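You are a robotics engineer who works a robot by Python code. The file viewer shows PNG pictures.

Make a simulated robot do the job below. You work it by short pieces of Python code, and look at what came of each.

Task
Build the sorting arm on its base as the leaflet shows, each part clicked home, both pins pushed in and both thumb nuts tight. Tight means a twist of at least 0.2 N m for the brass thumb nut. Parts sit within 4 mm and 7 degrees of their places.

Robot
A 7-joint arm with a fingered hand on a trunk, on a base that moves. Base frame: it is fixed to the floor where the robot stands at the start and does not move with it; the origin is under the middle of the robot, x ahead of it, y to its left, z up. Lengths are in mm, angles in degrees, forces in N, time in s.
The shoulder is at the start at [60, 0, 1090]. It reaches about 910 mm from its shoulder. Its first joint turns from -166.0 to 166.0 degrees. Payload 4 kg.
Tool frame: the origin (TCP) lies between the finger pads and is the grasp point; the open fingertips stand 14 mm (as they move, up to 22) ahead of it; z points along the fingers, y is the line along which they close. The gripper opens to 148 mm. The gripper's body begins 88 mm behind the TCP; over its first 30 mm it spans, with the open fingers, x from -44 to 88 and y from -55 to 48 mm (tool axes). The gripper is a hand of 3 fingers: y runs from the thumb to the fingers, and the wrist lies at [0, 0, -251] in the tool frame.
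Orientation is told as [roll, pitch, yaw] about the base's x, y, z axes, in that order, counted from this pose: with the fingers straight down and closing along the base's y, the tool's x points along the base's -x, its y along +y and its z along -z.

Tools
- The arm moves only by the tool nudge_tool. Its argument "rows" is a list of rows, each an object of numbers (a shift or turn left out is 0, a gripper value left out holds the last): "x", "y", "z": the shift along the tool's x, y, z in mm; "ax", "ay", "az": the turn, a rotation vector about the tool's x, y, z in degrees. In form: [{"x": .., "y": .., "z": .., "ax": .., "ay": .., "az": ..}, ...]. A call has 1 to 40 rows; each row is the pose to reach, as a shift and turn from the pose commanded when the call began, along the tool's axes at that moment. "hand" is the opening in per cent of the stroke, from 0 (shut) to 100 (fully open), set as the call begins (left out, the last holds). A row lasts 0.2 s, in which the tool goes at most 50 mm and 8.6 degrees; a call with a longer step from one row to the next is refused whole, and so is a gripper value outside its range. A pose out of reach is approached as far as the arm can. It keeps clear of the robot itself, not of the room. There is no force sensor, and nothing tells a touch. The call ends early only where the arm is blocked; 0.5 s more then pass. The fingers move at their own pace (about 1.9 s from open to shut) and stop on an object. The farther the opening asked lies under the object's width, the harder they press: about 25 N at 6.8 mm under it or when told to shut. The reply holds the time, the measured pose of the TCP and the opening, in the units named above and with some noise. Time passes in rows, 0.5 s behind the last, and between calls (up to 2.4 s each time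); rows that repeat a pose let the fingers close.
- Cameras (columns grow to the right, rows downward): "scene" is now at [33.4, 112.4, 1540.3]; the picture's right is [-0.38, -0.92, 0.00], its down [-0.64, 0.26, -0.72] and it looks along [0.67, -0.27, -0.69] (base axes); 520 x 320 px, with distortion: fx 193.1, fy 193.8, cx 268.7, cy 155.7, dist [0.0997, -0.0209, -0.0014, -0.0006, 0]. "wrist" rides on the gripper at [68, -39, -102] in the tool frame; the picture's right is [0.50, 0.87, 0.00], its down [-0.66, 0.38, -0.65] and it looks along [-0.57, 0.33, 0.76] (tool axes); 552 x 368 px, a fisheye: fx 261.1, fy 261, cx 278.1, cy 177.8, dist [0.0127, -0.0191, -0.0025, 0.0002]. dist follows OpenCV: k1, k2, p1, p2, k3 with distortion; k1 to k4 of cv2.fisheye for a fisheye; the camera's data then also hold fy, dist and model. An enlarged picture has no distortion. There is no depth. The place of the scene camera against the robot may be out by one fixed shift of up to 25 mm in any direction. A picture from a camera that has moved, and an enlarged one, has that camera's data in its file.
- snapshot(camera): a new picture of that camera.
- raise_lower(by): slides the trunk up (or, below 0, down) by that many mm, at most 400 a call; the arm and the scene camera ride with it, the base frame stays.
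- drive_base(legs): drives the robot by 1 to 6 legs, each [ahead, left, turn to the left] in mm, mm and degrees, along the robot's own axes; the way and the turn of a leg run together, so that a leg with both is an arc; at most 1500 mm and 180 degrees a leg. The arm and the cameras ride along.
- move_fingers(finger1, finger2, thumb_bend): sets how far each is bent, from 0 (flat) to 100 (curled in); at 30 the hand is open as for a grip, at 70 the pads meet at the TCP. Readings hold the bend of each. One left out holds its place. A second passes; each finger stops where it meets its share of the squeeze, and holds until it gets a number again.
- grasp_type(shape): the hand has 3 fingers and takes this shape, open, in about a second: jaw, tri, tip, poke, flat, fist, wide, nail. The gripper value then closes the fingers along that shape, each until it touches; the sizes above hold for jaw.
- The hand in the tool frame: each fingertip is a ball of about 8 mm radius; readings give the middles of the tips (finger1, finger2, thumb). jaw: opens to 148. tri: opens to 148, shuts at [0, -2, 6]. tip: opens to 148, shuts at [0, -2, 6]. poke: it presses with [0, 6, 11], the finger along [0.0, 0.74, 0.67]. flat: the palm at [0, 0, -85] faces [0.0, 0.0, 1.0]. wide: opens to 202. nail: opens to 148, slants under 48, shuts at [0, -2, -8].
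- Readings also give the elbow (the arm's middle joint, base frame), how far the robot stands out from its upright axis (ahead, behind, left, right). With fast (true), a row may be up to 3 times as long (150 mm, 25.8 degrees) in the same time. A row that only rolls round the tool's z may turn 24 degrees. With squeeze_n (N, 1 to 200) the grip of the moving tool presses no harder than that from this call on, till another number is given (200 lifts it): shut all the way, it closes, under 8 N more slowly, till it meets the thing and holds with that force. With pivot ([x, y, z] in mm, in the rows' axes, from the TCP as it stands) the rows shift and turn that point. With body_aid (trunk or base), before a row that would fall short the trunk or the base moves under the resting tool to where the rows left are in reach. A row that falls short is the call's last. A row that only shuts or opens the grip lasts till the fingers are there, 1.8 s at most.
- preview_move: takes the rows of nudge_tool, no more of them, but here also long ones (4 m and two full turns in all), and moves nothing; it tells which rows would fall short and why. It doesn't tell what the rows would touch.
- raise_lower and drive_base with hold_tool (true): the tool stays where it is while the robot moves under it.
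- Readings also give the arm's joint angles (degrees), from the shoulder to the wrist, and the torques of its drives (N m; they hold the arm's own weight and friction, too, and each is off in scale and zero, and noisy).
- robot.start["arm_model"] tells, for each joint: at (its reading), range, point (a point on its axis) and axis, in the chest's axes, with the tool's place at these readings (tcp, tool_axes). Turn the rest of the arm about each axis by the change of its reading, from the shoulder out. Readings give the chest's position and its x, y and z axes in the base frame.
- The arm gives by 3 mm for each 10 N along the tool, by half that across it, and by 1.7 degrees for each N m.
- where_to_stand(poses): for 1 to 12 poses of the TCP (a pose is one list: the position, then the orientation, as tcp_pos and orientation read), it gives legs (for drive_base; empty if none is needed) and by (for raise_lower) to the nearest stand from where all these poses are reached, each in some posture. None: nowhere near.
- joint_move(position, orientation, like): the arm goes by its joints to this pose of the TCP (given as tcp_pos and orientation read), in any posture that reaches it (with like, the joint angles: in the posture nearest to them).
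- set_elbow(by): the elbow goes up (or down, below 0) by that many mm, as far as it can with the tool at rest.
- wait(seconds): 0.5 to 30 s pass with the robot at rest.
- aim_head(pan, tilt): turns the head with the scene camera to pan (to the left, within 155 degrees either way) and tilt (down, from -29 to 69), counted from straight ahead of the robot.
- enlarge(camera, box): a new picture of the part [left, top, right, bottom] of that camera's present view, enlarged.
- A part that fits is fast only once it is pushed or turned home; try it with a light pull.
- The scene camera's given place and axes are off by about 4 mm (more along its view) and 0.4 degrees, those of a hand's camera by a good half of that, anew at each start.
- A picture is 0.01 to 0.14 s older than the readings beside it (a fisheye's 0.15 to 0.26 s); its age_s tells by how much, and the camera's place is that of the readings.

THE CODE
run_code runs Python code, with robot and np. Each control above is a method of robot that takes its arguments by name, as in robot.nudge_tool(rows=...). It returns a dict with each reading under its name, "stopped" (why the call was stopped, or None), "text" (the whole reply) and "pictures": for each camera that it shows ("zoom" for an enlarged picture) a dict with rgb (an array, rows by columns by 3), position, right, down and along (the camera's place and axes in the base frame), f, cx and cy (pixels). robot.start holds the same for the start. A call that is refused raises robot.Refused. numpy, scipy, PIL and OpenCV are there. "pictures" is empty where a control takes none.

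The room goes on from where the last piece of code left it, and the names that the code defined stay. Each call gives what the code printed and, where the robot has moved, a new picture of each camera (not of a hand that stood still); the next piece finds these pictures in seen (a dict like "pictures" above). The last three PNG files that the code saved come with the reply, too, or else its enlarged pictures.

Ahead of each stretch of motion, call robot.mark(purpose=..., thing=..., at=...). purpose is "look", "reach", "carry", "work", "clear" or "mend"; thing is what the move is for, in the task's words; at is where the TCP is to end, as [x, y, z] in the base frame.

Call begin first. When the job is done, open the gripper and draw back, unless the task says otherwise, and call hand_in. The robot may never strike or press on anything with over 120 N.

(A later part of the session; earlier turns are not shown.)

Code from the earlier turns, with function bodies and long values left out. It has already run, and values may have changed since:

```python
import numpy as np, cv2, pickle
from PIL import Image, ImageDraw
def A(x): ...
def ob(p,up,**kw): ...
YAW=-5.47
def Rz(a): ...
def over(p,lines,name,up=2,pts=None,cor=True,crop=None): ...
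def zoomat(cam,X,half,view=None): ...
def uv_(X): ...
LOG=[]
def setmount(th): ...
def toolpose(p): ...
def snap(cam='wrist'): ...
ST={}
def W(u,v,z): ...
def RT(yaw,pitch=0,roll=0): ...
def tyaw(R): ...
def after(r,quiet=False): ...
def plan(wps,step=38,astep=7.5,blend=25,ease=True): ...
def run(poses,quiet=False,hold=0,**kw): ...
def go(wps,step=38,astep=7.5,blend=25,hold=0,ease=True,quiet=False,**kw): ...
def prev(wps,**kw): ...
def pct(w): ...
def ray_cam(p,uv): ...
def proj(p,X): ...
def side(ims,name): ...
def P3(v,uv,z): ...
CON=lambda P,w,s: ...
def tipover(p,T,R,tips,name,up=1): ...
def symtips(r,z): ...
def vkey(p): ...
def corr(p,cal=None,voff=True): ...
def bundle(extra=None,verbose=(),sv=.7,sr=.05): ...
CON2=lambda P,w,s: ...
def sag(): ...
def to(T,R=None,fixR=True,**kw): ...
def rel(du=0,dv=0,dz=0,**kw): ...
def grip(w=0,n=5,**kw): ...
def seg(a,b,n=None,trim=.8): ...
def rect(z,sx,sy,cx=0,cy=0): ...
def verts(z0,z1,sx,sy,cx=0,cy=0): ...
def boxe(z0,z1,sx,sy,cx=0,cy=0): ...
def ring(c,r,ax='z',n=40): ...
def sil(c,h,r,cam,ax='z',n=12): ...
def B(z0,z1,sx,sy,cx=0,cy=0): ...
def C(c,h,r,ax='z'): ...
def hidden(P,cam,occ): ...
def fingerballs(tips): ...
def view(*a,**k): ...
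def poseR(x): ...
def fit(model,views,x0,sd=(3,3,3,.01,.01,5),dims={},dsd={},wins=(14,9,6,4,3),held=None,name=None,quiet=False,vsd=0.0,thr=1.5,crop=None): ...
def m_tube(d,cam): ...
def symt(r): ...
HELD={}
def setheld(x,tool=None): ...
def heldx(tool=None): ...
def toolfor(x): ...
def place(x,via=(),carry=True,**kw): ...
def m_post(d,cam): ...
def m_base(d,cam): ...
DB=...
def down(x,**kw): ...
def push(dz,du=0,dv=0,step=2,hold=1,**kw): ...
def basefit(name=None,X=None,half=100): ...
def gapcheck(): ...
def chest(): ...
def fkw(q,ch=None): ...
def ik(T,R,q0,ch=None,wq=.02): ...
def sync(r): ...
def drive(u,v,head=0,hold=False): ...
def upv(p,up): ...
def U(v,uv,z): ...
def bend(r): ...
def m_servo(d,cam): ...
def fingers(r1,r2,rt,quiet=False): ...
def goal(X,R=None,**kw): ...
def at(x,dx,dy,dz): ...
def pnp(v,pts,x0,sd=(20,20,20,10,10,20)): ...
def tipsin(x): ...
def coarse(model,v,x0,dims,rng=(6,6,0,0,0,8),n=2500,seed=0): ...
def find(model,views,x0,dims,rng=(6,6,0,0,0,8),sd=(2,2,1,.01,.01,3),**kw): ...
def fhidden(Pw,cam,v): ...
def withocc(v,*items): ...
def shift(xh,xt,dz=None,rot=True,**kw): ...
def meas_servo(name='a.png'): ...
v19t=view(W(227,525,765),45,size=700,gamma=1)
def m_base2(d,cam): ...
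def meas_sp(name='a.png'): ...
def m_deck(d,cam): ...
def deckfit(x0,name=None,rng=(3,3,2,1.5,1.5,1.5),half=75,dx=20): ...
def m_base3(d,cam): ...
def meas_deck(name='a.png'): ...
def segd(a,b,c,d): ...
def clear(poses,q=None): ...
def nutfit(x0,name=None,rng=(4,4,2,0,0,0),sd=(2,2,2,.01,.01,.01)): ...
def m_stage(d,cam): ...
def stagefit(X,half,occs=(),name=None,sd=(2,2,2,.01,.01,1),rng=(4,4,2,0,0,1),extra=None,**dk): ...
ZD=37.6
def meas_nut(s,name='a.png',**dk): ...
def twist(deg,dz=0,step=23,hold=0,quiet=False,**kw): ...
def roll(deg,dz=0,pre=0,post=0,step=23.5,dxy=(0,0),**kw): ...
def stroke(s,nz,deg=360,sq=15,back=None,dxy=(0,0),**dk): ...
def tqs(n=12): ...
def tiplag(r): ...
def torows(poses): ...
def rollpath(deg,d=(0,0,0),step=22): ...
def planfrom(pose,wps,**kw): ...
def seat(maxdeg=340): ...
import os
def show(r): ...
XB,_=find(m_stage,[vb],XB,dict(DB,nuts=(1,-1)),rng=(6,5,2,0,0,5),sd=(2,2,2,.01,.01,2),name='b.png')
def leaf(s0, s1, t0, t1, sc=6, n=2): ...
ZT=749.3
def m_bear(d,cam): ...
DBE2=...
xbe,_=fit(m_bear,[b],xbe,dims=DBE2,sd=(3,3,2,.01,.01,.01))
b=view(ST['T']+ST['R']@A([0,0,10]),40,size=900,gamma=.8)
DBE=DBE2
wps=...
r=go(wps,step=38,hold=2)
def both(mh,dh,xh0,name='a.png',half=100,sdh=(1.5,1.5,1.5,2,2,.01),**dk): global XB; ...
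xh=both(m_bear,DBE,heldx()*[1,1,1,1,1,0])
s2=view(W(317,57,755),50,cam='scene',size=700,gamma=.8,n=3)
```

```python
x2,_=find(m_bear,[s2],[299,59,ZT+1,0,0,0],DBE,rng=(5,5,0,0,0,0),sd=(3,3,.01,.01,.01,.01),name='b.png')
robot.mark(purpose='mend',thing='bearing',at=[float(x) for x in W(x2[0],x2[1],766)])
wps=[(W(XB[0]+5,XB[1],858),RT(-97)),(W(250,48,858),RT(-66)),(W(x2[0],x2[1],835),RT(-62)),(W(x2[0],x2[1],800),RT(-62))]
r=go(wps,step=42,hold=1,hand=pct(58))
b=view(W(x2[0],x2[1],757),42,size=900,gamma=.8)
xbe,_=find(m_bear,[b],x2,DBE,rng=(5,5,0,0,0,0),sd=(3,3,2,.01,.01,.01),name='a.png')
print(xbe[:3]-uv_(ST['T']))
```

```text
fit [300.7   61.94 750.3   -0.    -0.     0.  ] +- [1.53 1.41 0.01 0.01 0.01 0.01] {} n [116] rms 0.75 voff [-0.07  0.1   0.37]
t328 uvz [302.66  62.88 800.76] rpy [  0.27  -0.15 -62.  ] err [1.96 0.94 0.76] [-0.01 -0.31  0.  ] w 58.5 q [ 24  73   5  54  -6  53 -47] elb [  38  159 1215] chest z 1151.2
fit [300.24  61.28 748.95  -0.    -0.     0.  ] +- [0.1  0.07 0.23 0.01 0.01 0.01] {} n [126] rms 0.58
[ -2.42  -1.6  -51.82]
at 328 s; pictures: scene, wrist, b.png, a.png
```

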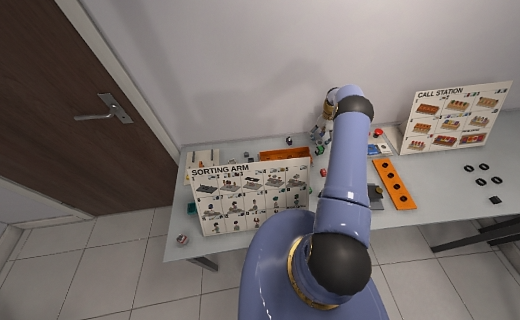

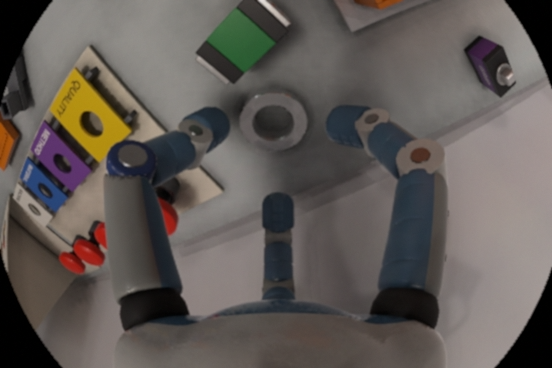

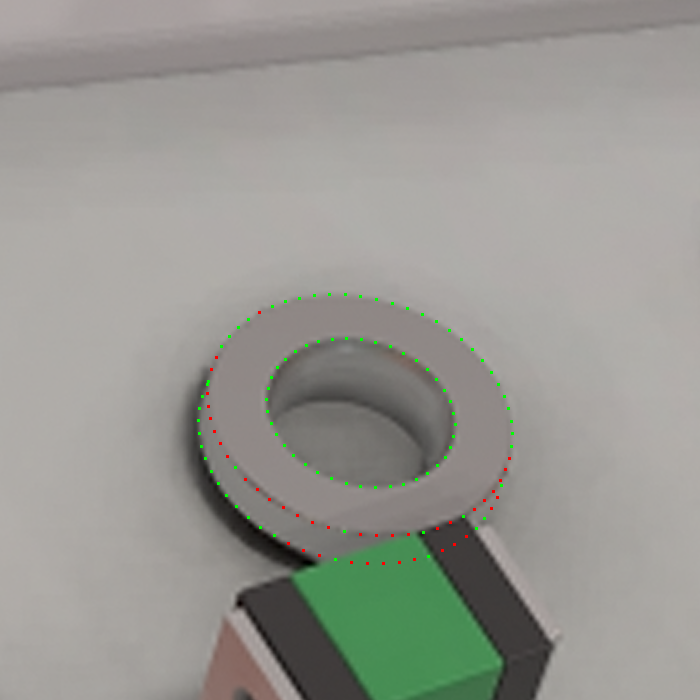

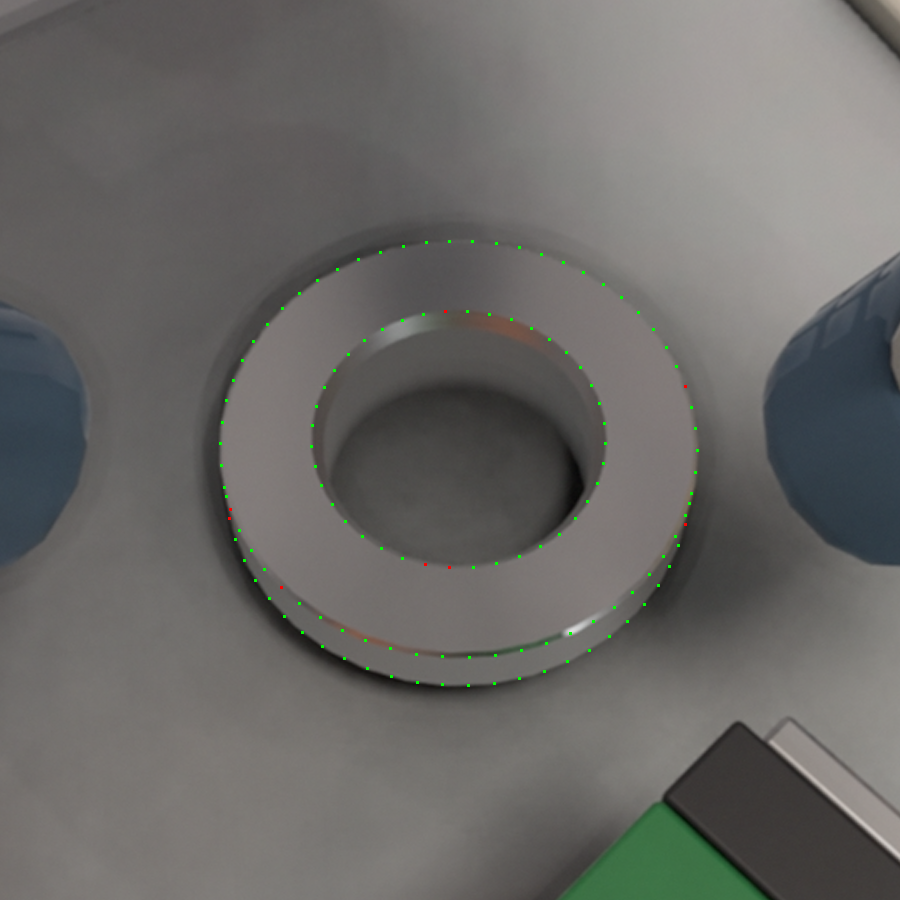

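```python
r=rel(-1.7,-1.2,-35.8,step=25,hold=1,hand=pct(52))
b=view(W(*at(xbe,0,0,8)),40,size=900,gamma=.8)
xbe,_=find(m_bear,[b],xbe,DBE,rng=(3,3,1,0,0,0),sd=(3,3,2,.01,.01,.01),name='a.png')
e=xbe[:3]-uv_(ST['T']);print(e,tipsin(xbe),r['joint torques'])
if abs(e[2]+15.2)<1.6:
    r=rel(e[0]*.7,e[1]*.7,(e[2]+15.2),hold=4,hand=pct(34),squeeze_n=12);print(tiplag(r),r['fingertips'])
    b=view(ST['T']+ST['R']@A([0,0,10]),40,size=900,gamma=.8)
    xh,_=find(m_bear,[b],xbe,DBE,rng=(2,2,2,0,0,0),sd=(3,3,3,4,4,.01),name='a.png')
    print(xh[:3]-uv_(ST['T']),tipsin(xh))
```

```text
t330 uvz [300.19  62.85 765.  ] rpy [  0.34  -0.14 -61.95] err [1.19 2.11 0.8 ] [ 0.03 -0.36  0.05] w 51.4 q [ 24  78   5  51  -6  51 -48] elb [  44  158 1189] chest z 1151.2
fit [299.4   61.95 746.51   0.    -0.     0.  ] +- [0.09 0.06 0.16 0.01 0.01 0.01] {} n [124] rms 0.55
[ -0.79  -0.9  -18.49] [[  1.68  33.31  12.61]
 [ 29.14 -16.31  12.76]
 [-28.87 -15.03  12.59]] [-0.47, -22.32, 1.0, -4.99, 0.0, -0.1, 0.03]
at 329 s; pictures: scene, wrist, a.png
```

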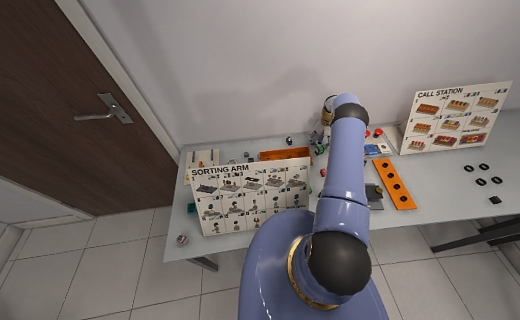

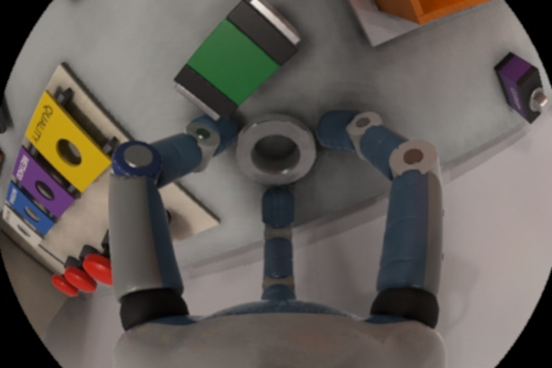

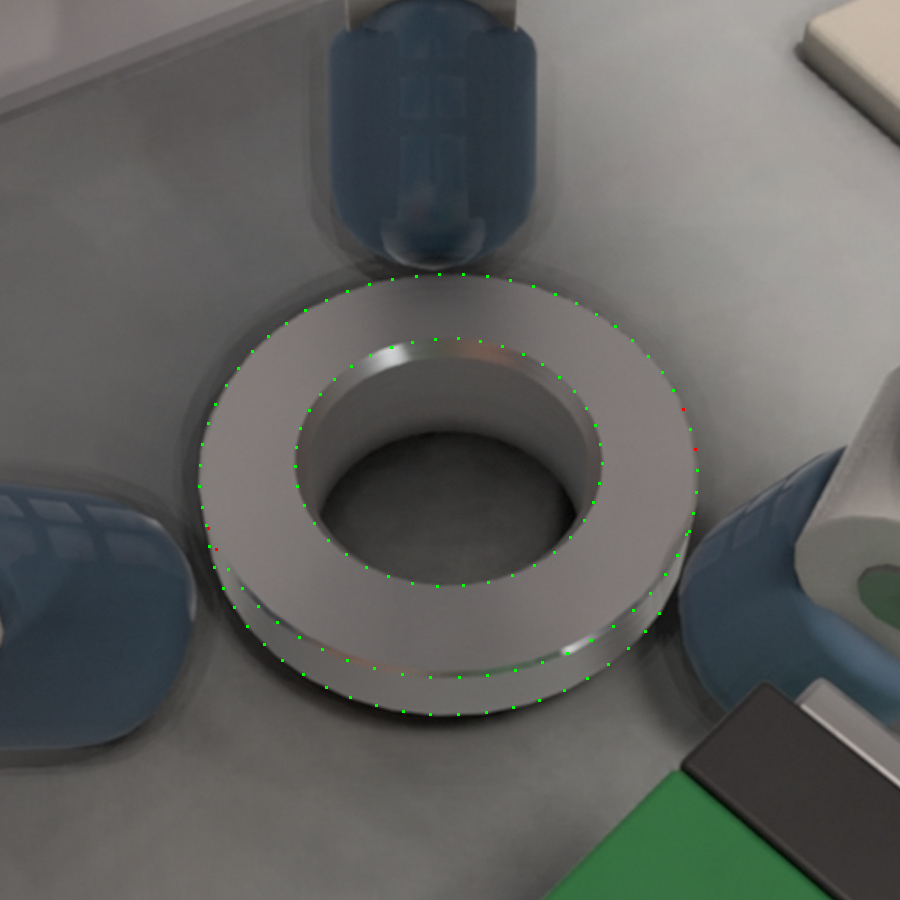

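```python
for L in LOG[-7:]:
    print('%.0f'%L['clock'],uv_(L['T']).round(1),uv_(L['tcp']).round(1),'c',uv_(L['cT']).round(1),L['tq'],L['tips'].ravel())
for i in range(3):
    p=snap();print(uv_(toolpose(p)[0]),p.get('age_s'))
b=view(W(*at(xbe,0,0,8)),40,size=900,gamma=.8)
x3,_=find(m_bear,[b],xbe,DBE,rng=(3,3,1,0,0,0),sd=(3,3,2,.01,.01,.01))
print(x3[:3]-uv_(b['tool'][0]))
g=view(W(255,60,775),50,size=800,gamma=.7);s=view(W(280,60,780),75,cam='scene',size=800,gamma=.7,n=2)
side([g,s],'a.png')
```

```text
318 [317.2 152.8 847. ] [320.3 149.  846.3] c [318. 152. 845.] [ -0.12 -22.85   0.62  -5.64   0.07  -0.04   0.04] [ 32.   18.3   5.6 -32.   17.7   5.9  -0.1 -36.3   5.9]
319 [317.6  53.9 845.8] [317.   51.8 847.6] c [315.5  52.2 845. ] [ -0.41 -22.21   0.75  -6.06   0.04   0.1    0.  ] [ 32.   18.3   5.6 -32.   17.7   5.9  -0.1 -36.3   5.9]
321 [315.9  56.3 768.9] [317.7  53.4 769.9] c [315.5  55.7 768.7] [ -0.2  -22.4    0.77  -5.74   0.03   0.05   0.  ] [ 32.   18.3   5.6 -32.   17.7   5.9  -0.1 -36.3   5.9]
322 [317.2  57.3 769. ] [317.9  55.4 770.2] c [315.2  56.7 768.7] [ -0.3  -22.91   0.49  -5.14  -0.07  -0.04   0.02] [ 23.   13.3   4.2 -23.4  13.5   4.9  -0.1 -27.3   5.2]
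326 [-12.2 -12.2 832.4] [-11.6 -13.7 833.4] c [-14.7 -13.2 833. ] [ -0.69 -15.89   0.09  -2.76  -0.01   0.08   0.07] [ 23.   13.3   4.2 -23.4  13.5   4.9  -0.2 -26.9   6.2]
328 [302.7  62.9 800.8] [302.6  59.7 801.8] c [300.7  61.9 800. ] [ -0.85 -22.     0.72  -5.5    0.05  -0.08   0.06] [ 33.   18.5   6.4 -32.4  18.1   5.9   0.4 -36.8   5.6]
330 [300.2  62.8 765. ] [301.9  59.6 766.9] c [299.   60.7 764.2] [ -0.47 -22.32   1.    -4.99   0.    -0.1    0.03] [ 28.2  16.    5.9 -28.5  16.9   5.9  -0.1 -33.7   5.7]
[300.19  62.85 765.  ] 0.261
[300.19  62.85 765.  ] 0.261
[300.19  62.85 765.  ] 0.261
fit [299.39  62.01 746.64   0.     0.     0.  ] +- [0.09 0.06 0.16 0.01 0.01 0.01] {} n [121] rms 0.58
[ -0.8   -0.83 -18.36]
at 329 s; pictures: a.png
```

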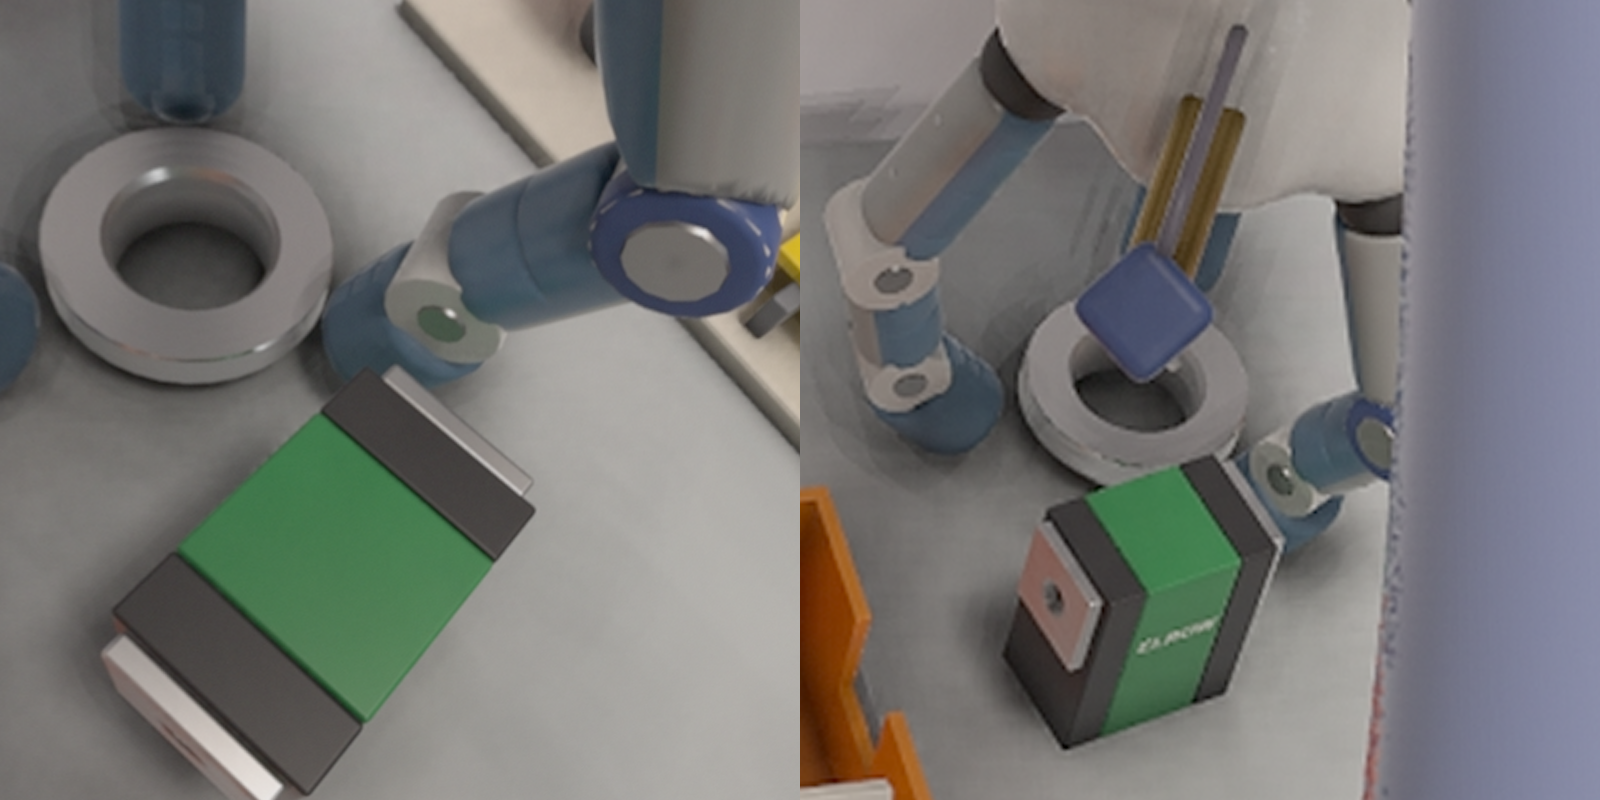

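```python
r=rel(-0.6,-0.6,-3.3,hold=1)
b=view(W(*at(xbe,0,0,8)),40,size=900,gamma=.8)
xbe,_=find(m_bear,[b],xbe,DBE,rng=(3,3,3,0,0,0),sd=(3,3,3,.01,.01,.01),name='a.png')
e=xbe[:3]-uv_(ST['T']);print(e,tipsin(xbe),r['joint torques'])
if abs(e[2]+15.2)<1.6:
    r=rel(e[0]*.7,e[1]*.7,min(0,e[2]+15.2),hold=4,hand=pct(34),squeeze_n=12);print(tiplag(r),r['fingertips'])
    b=view(ST['T']+ST['R']@A([0,0,10]),40,size=900,gamma=.8)
    xh,_=find(m_bear,[b],xbe,DBE,rng=(2,2,2,0,0,0),sd=(3,3,3,4,4,.01),name='a.png')
    print(xh[:3]-uv_(ST['T']),tipsin(xh))
```

```text
t330 uvz [299.83  61.32 764.22] rpy [  0.27  -0.2  -62.  ] err [1.43 1.19 3.32] [-0.05 -0.33 -0.  ] w 51.7 q [ 24  78   5  51  -6  51 -48] elb [  41  154 1188] chest z 1151.3
fit [299.26  60.68 749.58   0.     0.     0.  ] +- [0.09 0.06 0.15 0.01 0.01 0.01] {} n [128] rms 0.61
[ -0.56  -0.64 -14.64] [[  1.49  33.05   8.72]
 [ 28.9  -16.59   8.92]
 [-29.11 -15.27   8.78]] [0.01, -20.06, 0.71, -4.5, -0.06, -0.01, 0.01]
t331 uvz [299.31  59.51 763.13] rpy [  0.2   -0.17 -62.05] err [ 1.31 -0.18  2.23] [-0.05 -0.25 -0.05] w 40.6 q [ 24  78   4  51  -6  51 -48] elb [  39  155 1188] chest z 1151.2
(array([-0.,  2.,  1.]), array([27.7, 26. , 26.2])) [[24.1, 13.7, 6.1], [-22.9, 12.4, 4.8], [0.5, -26.2, 4.9]]
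fit [299.84  60.66 750.03   0.14   0.21  -0.  ] +- [0.21 0.13 0.26 0.36 0.33 0.01] {} n [102] rms 0.5
[  0.53   1.15 -13.1 ] [[  0.28  26.57   6.92]
 [ 21.15 -15.55   8.53]
 [-23.92 -12.97   8.05]]
at 331 s; pictures: scene, wrist, a.png
```

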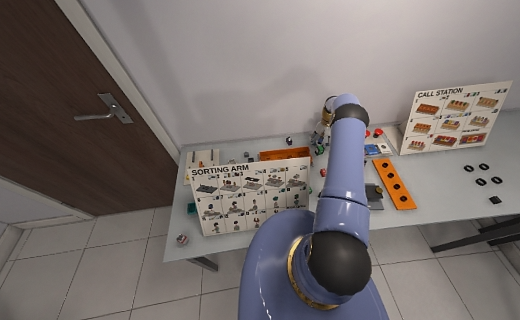

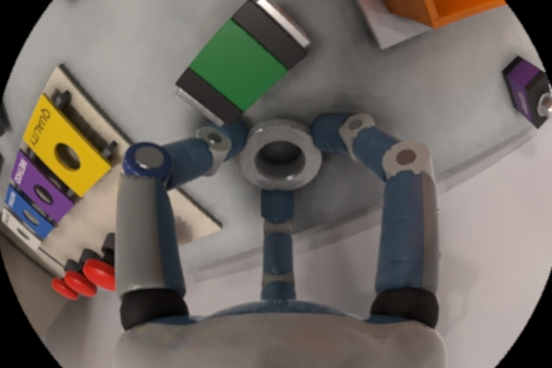

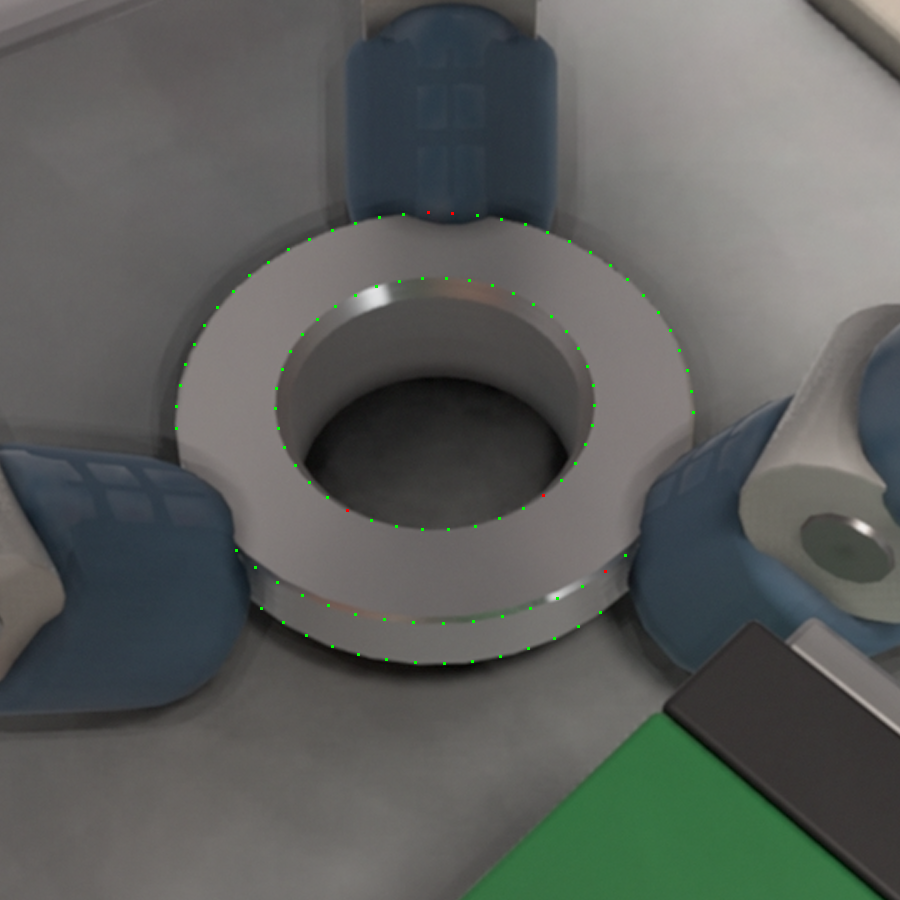

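```python
setheld(xh)
robot.mark(purpose='carry',thing='bearing',at=[float(x) for x in W(XB[0],XB[1],815)])
r=rel(0,0,45,step=22);print(tiplag(r))
b=view(ST['T']+ST['R']@A([0,0,10]),40,size=900,gamma=.8)
xh,_=find(m_bear,[b],heldx()*[1,1,1,1,1,0],DBE,rng=(2,2,2,0,0,0),sd=(3,3,3,4,4,.01),name='a.png')
print(xh[:3]-uv_(ST['T']),tipsin(xh))
```

```text
held [ 0.8   0.96 13.1 ]
t332 uvz [298.41  59.89 805.87] rpy [  0.18  -0.12 -62.04] err [ 0.41  0.21 -0.03] [-0.03 -0.21 -0.04] w 40.4 q [ 24  72   5  55  -6  53 -48] elb [  35  157 1221] chest z 1151.2
(array([-1.,  2.,  1.]), array([27.3, 26. , 26.2]))
fit [298.93  61.04 792.91   0.15  -0.06   0.  ] +- [0.22 0.14 0.27 0.36 0.35 0.01] {} n [92] rms 0.45
[  0.51   1.15 -12.96] [[ -0.12  26.12   7.47]
 [ 21.2  -15.54   8.26]
 [-23.86 -12.97   8.04]]
at 332 s; pictures: scene, wrist, a.png
```

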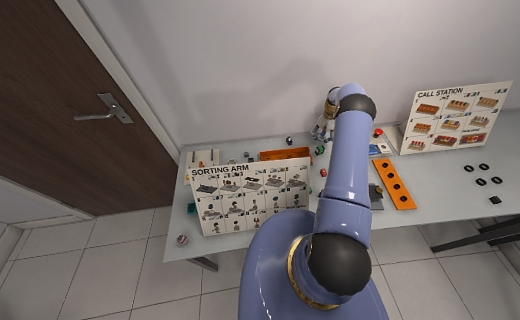

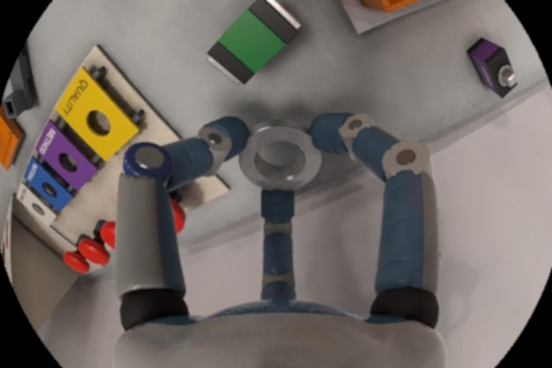

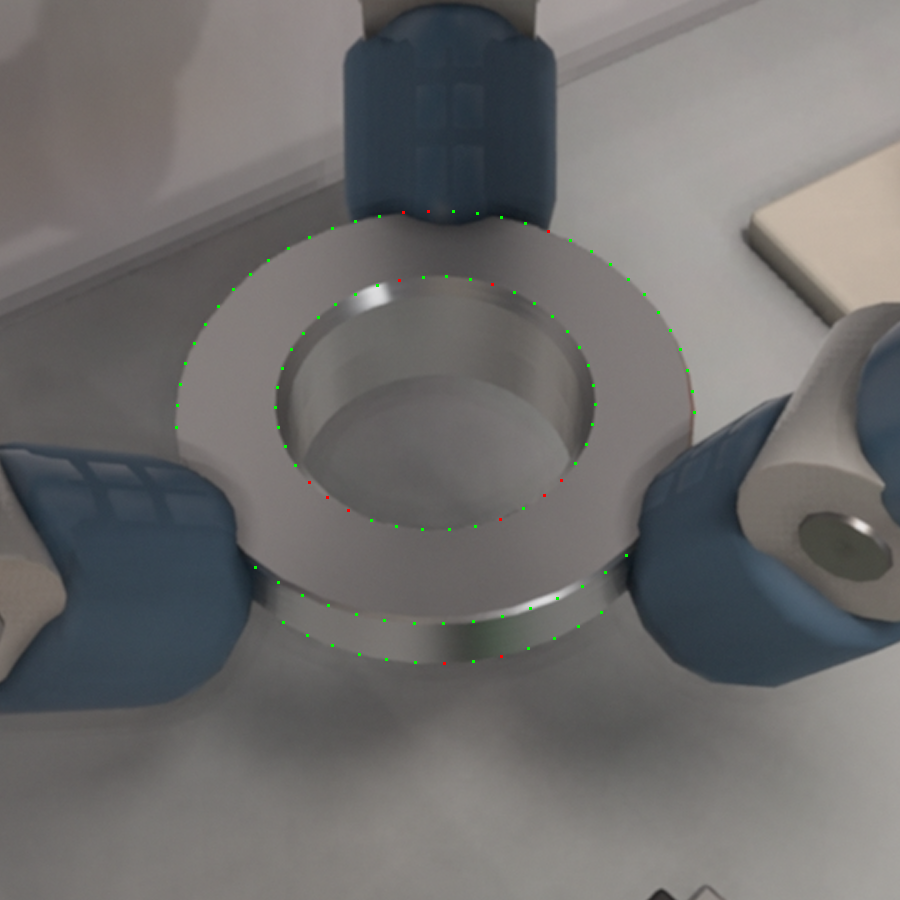

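```python
setheld(xh)
Rb=RT(-98);off=(Rb@HELD['t'])@Rz(YAW);tx,ty=XB[0]-off[0]-1.8,XB[1]-off[1]-.8
wps=[(W(296,59,845),RT(-63)),(W(255,46,858),RT(-68)),(W(10,-8,858),RT(-96)),(W(tx,ty,846),Rb),(W(tx,ty,826),Rb)]
r=go(wps,step=38,hold=2)
xh=both(m_bear,DBE,heldx()*[1,1,1,1,1,0]);print(xh[:3]-uv_(ST['T']))
```

```text
held [ 0.8   0.95 12.96]
t335 uvz [-15.69 -10.63 825.29] rpy [  0.04   0.12 -98.05] err [ 1.56  3.7  -0.71] [ 0.11 -0.06 -0.05] w 40.0 q [ 49  43  -1 118   2  19 -44] elb [-101   96 1374] chest z 1151.2
fit [-14.71 -10.05 812.44   0.04   0.08  -0.  ] +- [0.13 0.26 0.3  0.4  0.41 0.01] {} n [98] rms 0.54
fit [-14.99 -11.61 762.95  -0.    -0.    -8.12] +- [0.06 0.06 0.13 0.01 0.01 0.07] {} n [127, 28] rms 0.59
held-base [ 0.06  1.58 49.48] rot [0.04 0.08 8.12]
[  0.98   0.58 -12.85]
at 335 s; pictures: scene, wrist, a.png
```

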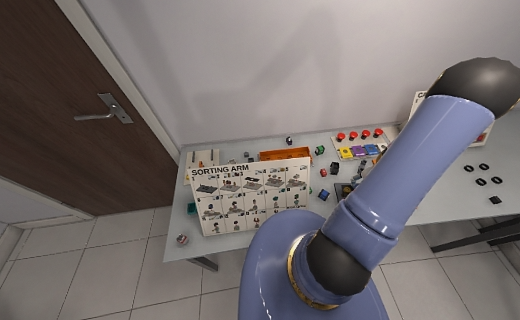

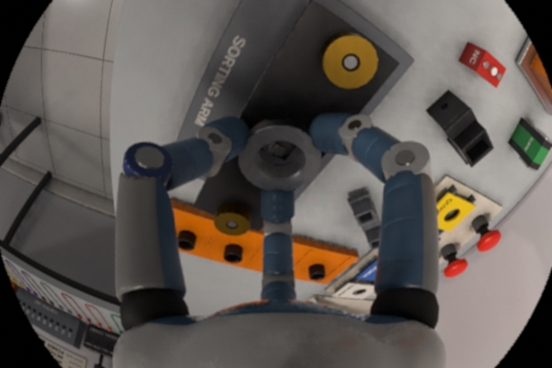

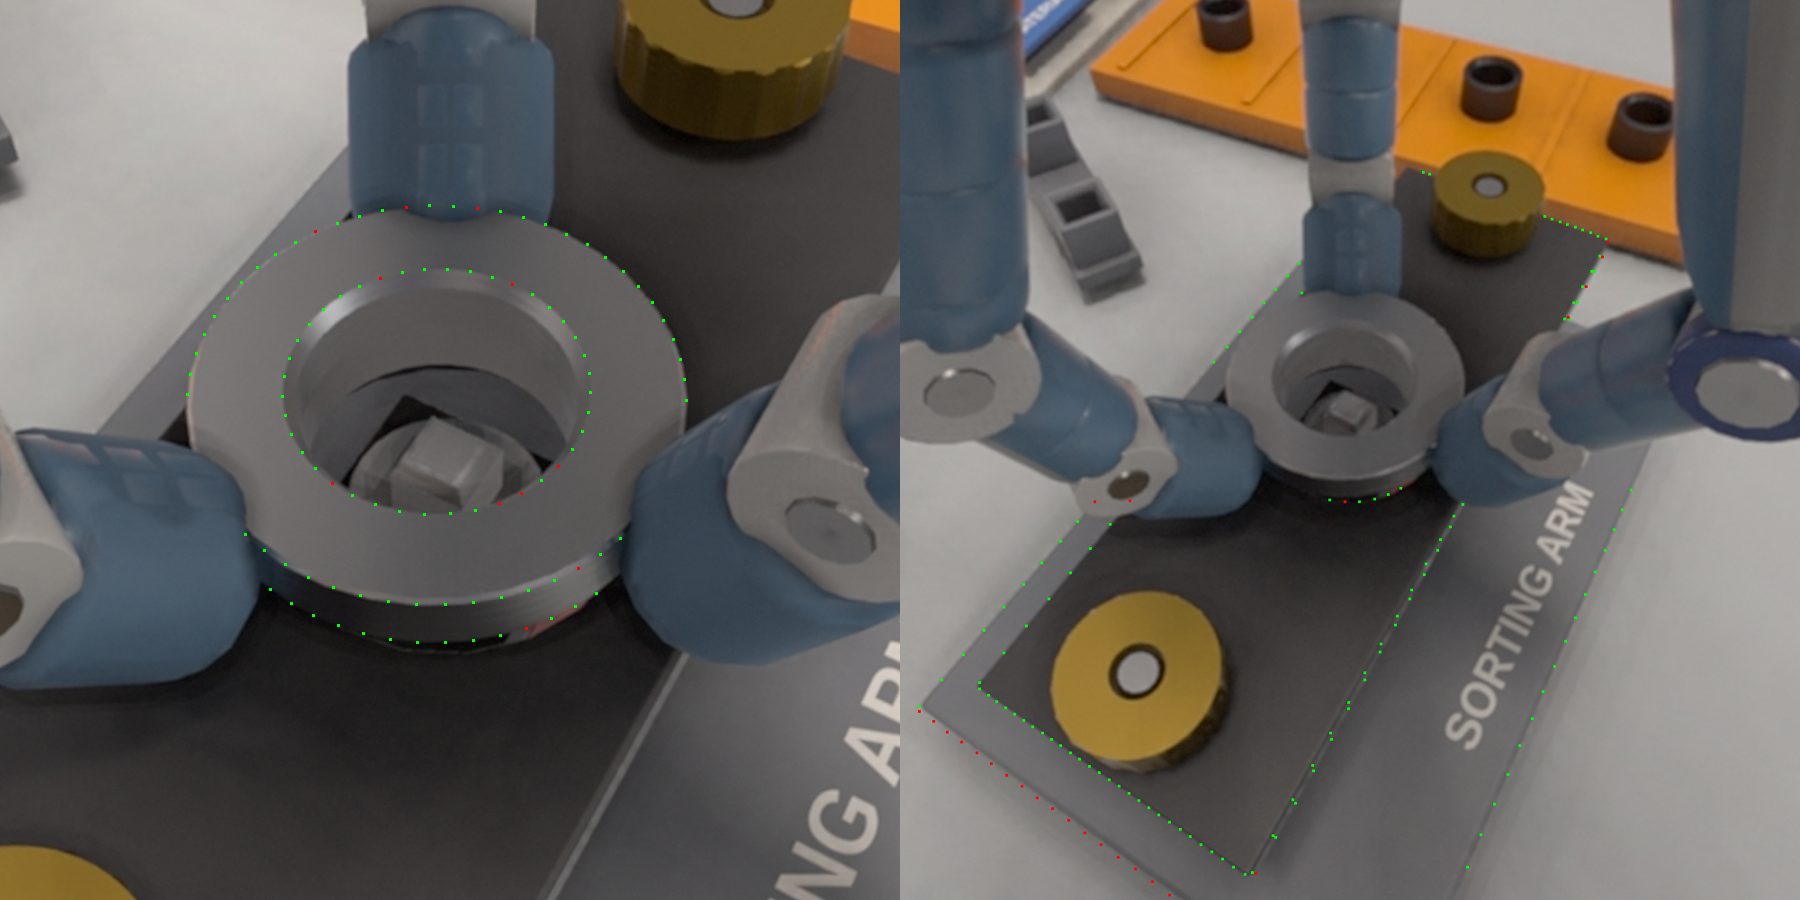

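```python
print(ZD)
setheld(xh)
d=XB[:2]-xh[:2]
r=rel(d[0]*.8,d[1]*.8,-6,step=4,hold=2)
xh=both(m_bear,DBE,heldx()*[1,1,1,1,1,0]);print(xh[:3]-uv_(ST['T']),r['joint torques'])
```

```text
37.6
held [ 0.69  0.88 12.85]
t337 uvz [-16.76 -13.63 822.1 ] rpy [ -0.19  -0.03 -98.11] err [0.71 1.95 2.1 ] [ 0.    0.19 -0.11] w 36.4 q [ 49  44  -1 117   2  19 -44] elb [ -99   91 1367] chest z 1151.5
fit [-16.94 -13.39 805.89   0.8    1.17   0.  ] +- [0.41 0.56 0.87 1.28 1.12 0.01] {} n [32] rms 0.6
fit [-17.05 -11.57 763.73   0.     0.    -8.28] +- [0.07 0.06 0.14 0.01 0.01 0.07] {} n [120, 23] rms 0.65
held-base [ 0.37 -1.79 42.16] rot [0.8  1.17 8.28]
[ -0.18   0.24 -16.21] [-0.19, -11.11, 0.14, -0.84, -0.04, -0.09, 0.12]
at 337 s; pictures: scene, wrist, a.png
```

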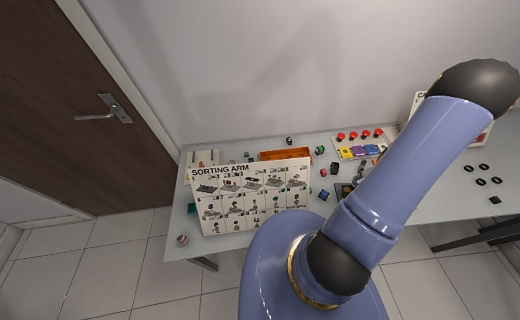

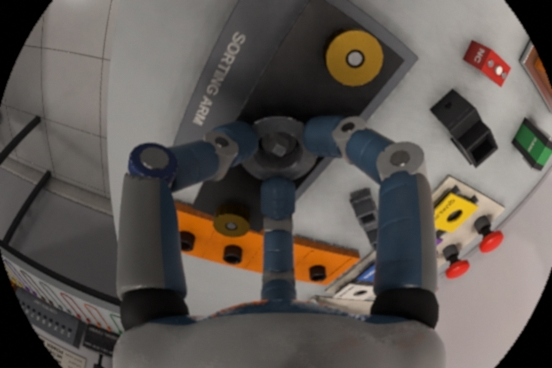

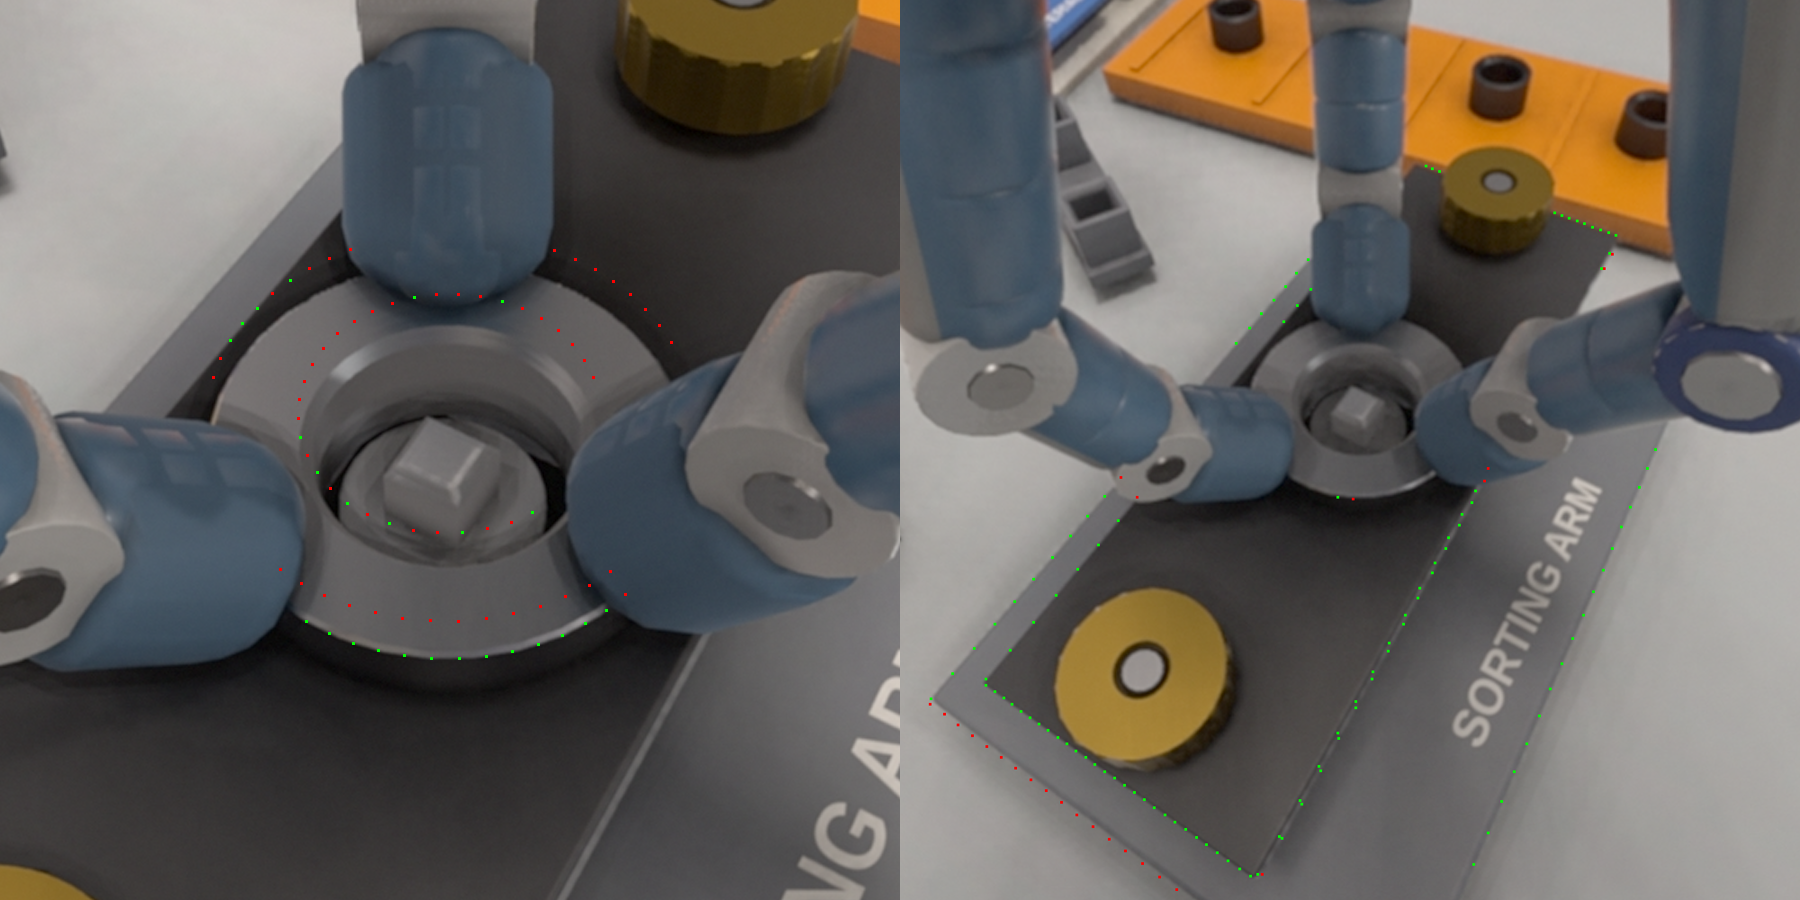

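```python
b=view(ST['T']+ST['R']@A([0,0,14]),42,size=900,gamma=.7)
xh,_=find(m_bear,[b],[XB[0],XB[1],XB[2]+38,0,0,0],DBE,rng=(2,2,2,0,0,0),sd=(2,2,2,2,2,.01),name='a.png')
print(xh-XB,tipsin(xh),ST['r']['fingertips'])
```

```text
fit [-17.21 -12.16 802.73  -0.11  -0.08   0.  ] +- [0.24 0.49 0.61 0.64 0.53 0.01] {} n [60] rms 0.6
[-0.17 -0.59 39.01 -0.11 -0.08  8.28] [[ 15.    17.65  13.63]
 [  8.56 -21.94  15.18]
 [-20.06   0.52  16.07]] [[21.0, 11.7, 5.7], [-19.1, 10.9, 4.1], [-0.9, -20.6, 3.4]]
at 337 s; pictures: a.png
```

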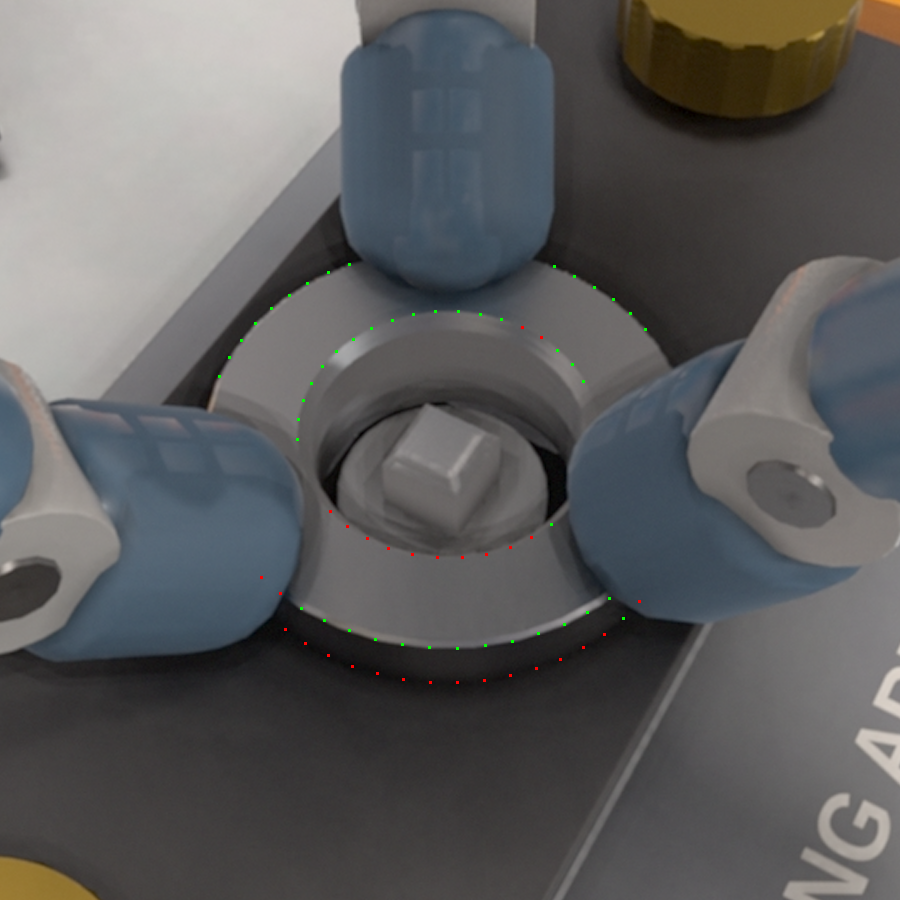

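```python
robot.mark(purpose='work',thing='bearing',at=[float(x) for x in ST['T']+[0,0,-3]])
r=rel(0,0,-4,step=2,ease=False);print(r['joint torques'],r['fingertips'])
def bearrel(name='a.png'):
    global XB
    b=view(W(*at(XB,0,0,47)),36,size=900,gamma=.7)
    xh,_=find(m_bear,[b],[XB[0],XB[1],XB[2]+38.5,0,0,0],DBE,rng=(3,3,3,0,0,0),sd=(2,2,2,.3,.3,.01),name=name)
    vb=view(W(*at(XB,0,0,30)),100,size=1000,gamma=.7)
    XB,_=find(m_stage,[withocc(vb,(xh,m_bear,DBE))],XB,dict(DB,nuts=(1,-1),bearing=True),rng=(3,3,2,0,0,1),sd=(2,2,2,.01,.01,1))
    print('bearing-base',xh[:3]-XB[:3],'tcp-bearing',uv_(ST['T'])-xh[:3]);return xh
xh=bearrel()
```

```text
t338 uvz [-17.17 -13.63 821.82] rpy [ -0.16  -0.11 -98.13] err [0.31 1.95 5.82] [-0.08  0.17 -0.13] w 36.5 q [ 49  44  -1 117   2  19 -44] elb [ -99   92 1371] chest z 1150.8
[-0.28, -7.78, -0.32, -0.74, -0.01, -0.15, 0.04] [[20.9, 12.6, 5.2], [-18.9, 11.8, 3.6], [0.1, -20.0, 3.5]]
fit [-16.27 -12.25 801.68  -0.01  -0.08   0.  ] +- [0.13 0.24 0.33 0.27 0.26 0.01] {} n [65] rms 0.68
fit [-16.   -11.86 762.38   0.    -0.    -8.3 ] +- [0.08 0.06 0.17 0.01 0.01 0.08] {} n [125] rms 0.59
bearing-base [-0.27 -0.39 39.3 ] tcp-bearing [-0.9  -1.38 20.14]
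at 338 s; pictures: scene, wrist, a.png
```

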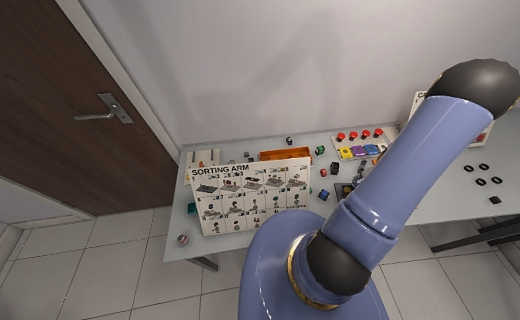

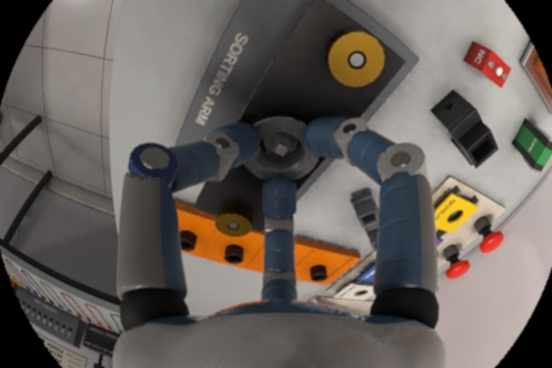

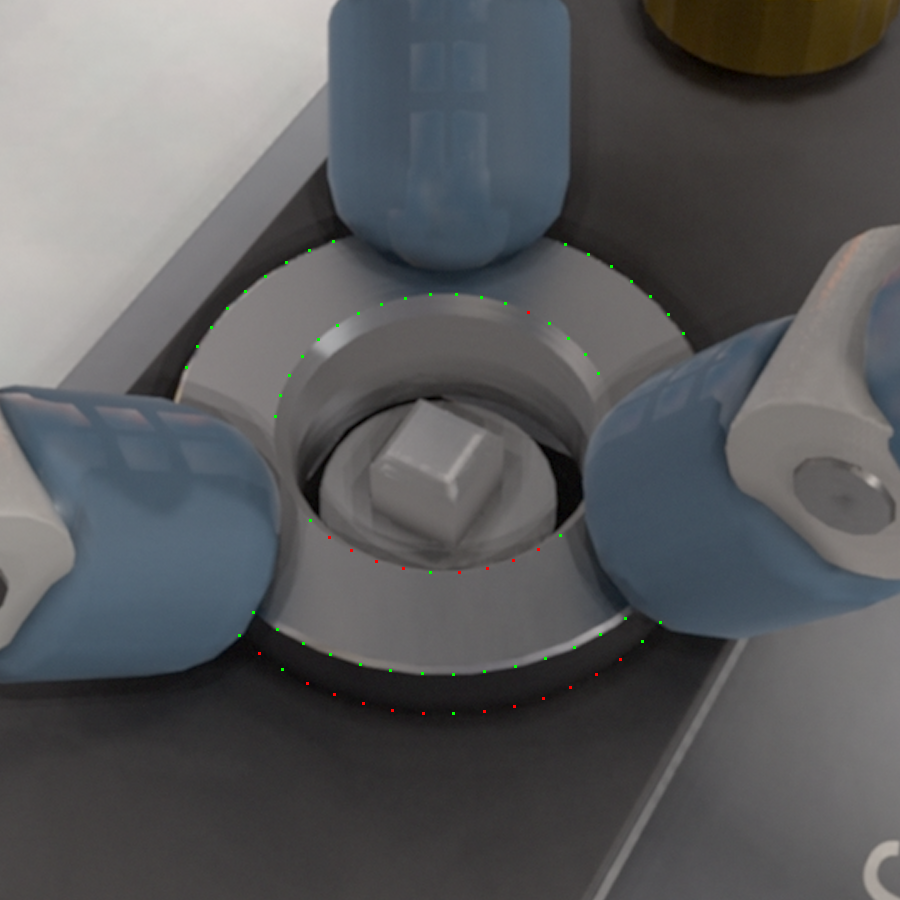

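```python
r=rel(0,0,-4.5,step=2.3,ease=False);print(r['joint torques'],r['fingertips'])
xh=bearrel()
```

```text
t339 uvz [-16.57 -14.02 821.84] rpy [ -0.19  -0.14 -98.12] err [ 0.9   1.56 10.34] [-0.11  0.2  -0.12] w 37.2 q [ 49  44  -1 117   2  19 -44] elb [ -98   94 1367] chest z 1151.4
[0.18, -3.03, 0.05, 0.69, 0.0, -0.48, -0.01] [[20.9, 12.6, 5.2], [-18.9, 11.8, 3.6], [0.1, -20.0, 3.5]]
fit [-15.66 -12.71 801.87  -0.01  -0.07   0.  ] +- [0.13 0.24 0.32 0.27 0.25 0.01] {} n [66] rms 0.67
fit [-15.46 -12.22 762.63  -0.    -0.    -8.31] +- [0.08 0.06 0.17 0.01 0.01 0.08] {} n [135] rms 0.73
bearing-base [-0.2  -0.49 39.24] tcp-bearing [-0.92 -1.31 19.97]
at 339 s; pictures: scene, wrist, a.png
```

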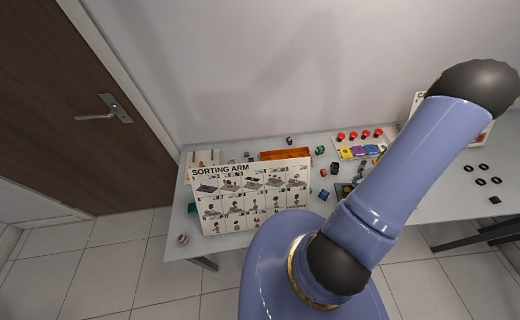

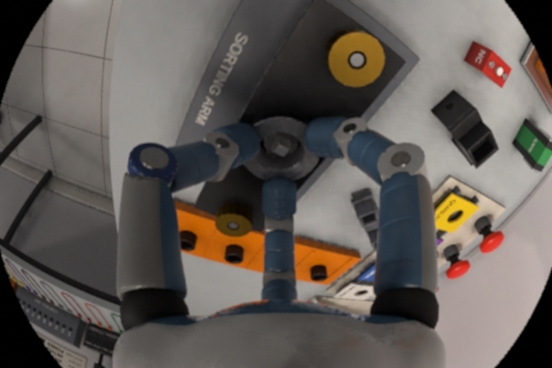

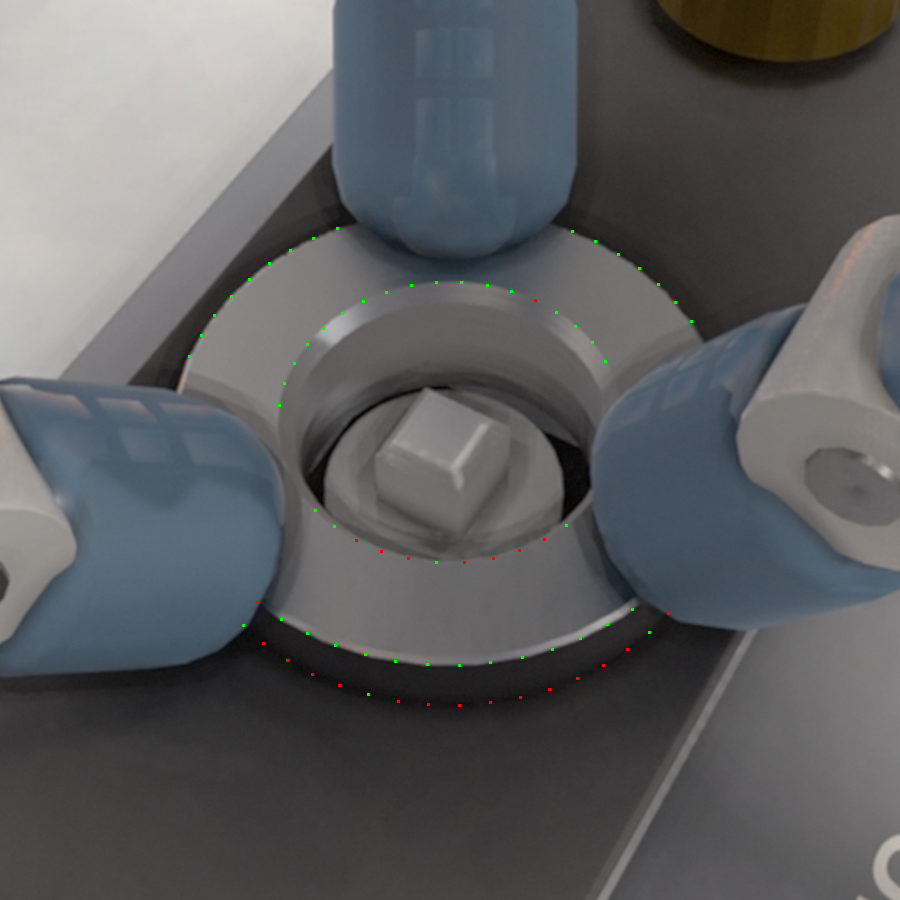

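```python
s=view(W(227,525,765),50,cam='scene',size=800,gamma=.8,n=3)
print(v19t['rgb'].shape, uv_(v19t['position']))
side([s,v19t],'a.png')
side([leaf(.02,.23,.38,.70,7),leaf(.21,.42,.38,.70,7)],'b.png')
```

```text
(700, 700, 3) [237.92 557.72 983.6 ]
at 339 s; pictures: a.png, b.png
```

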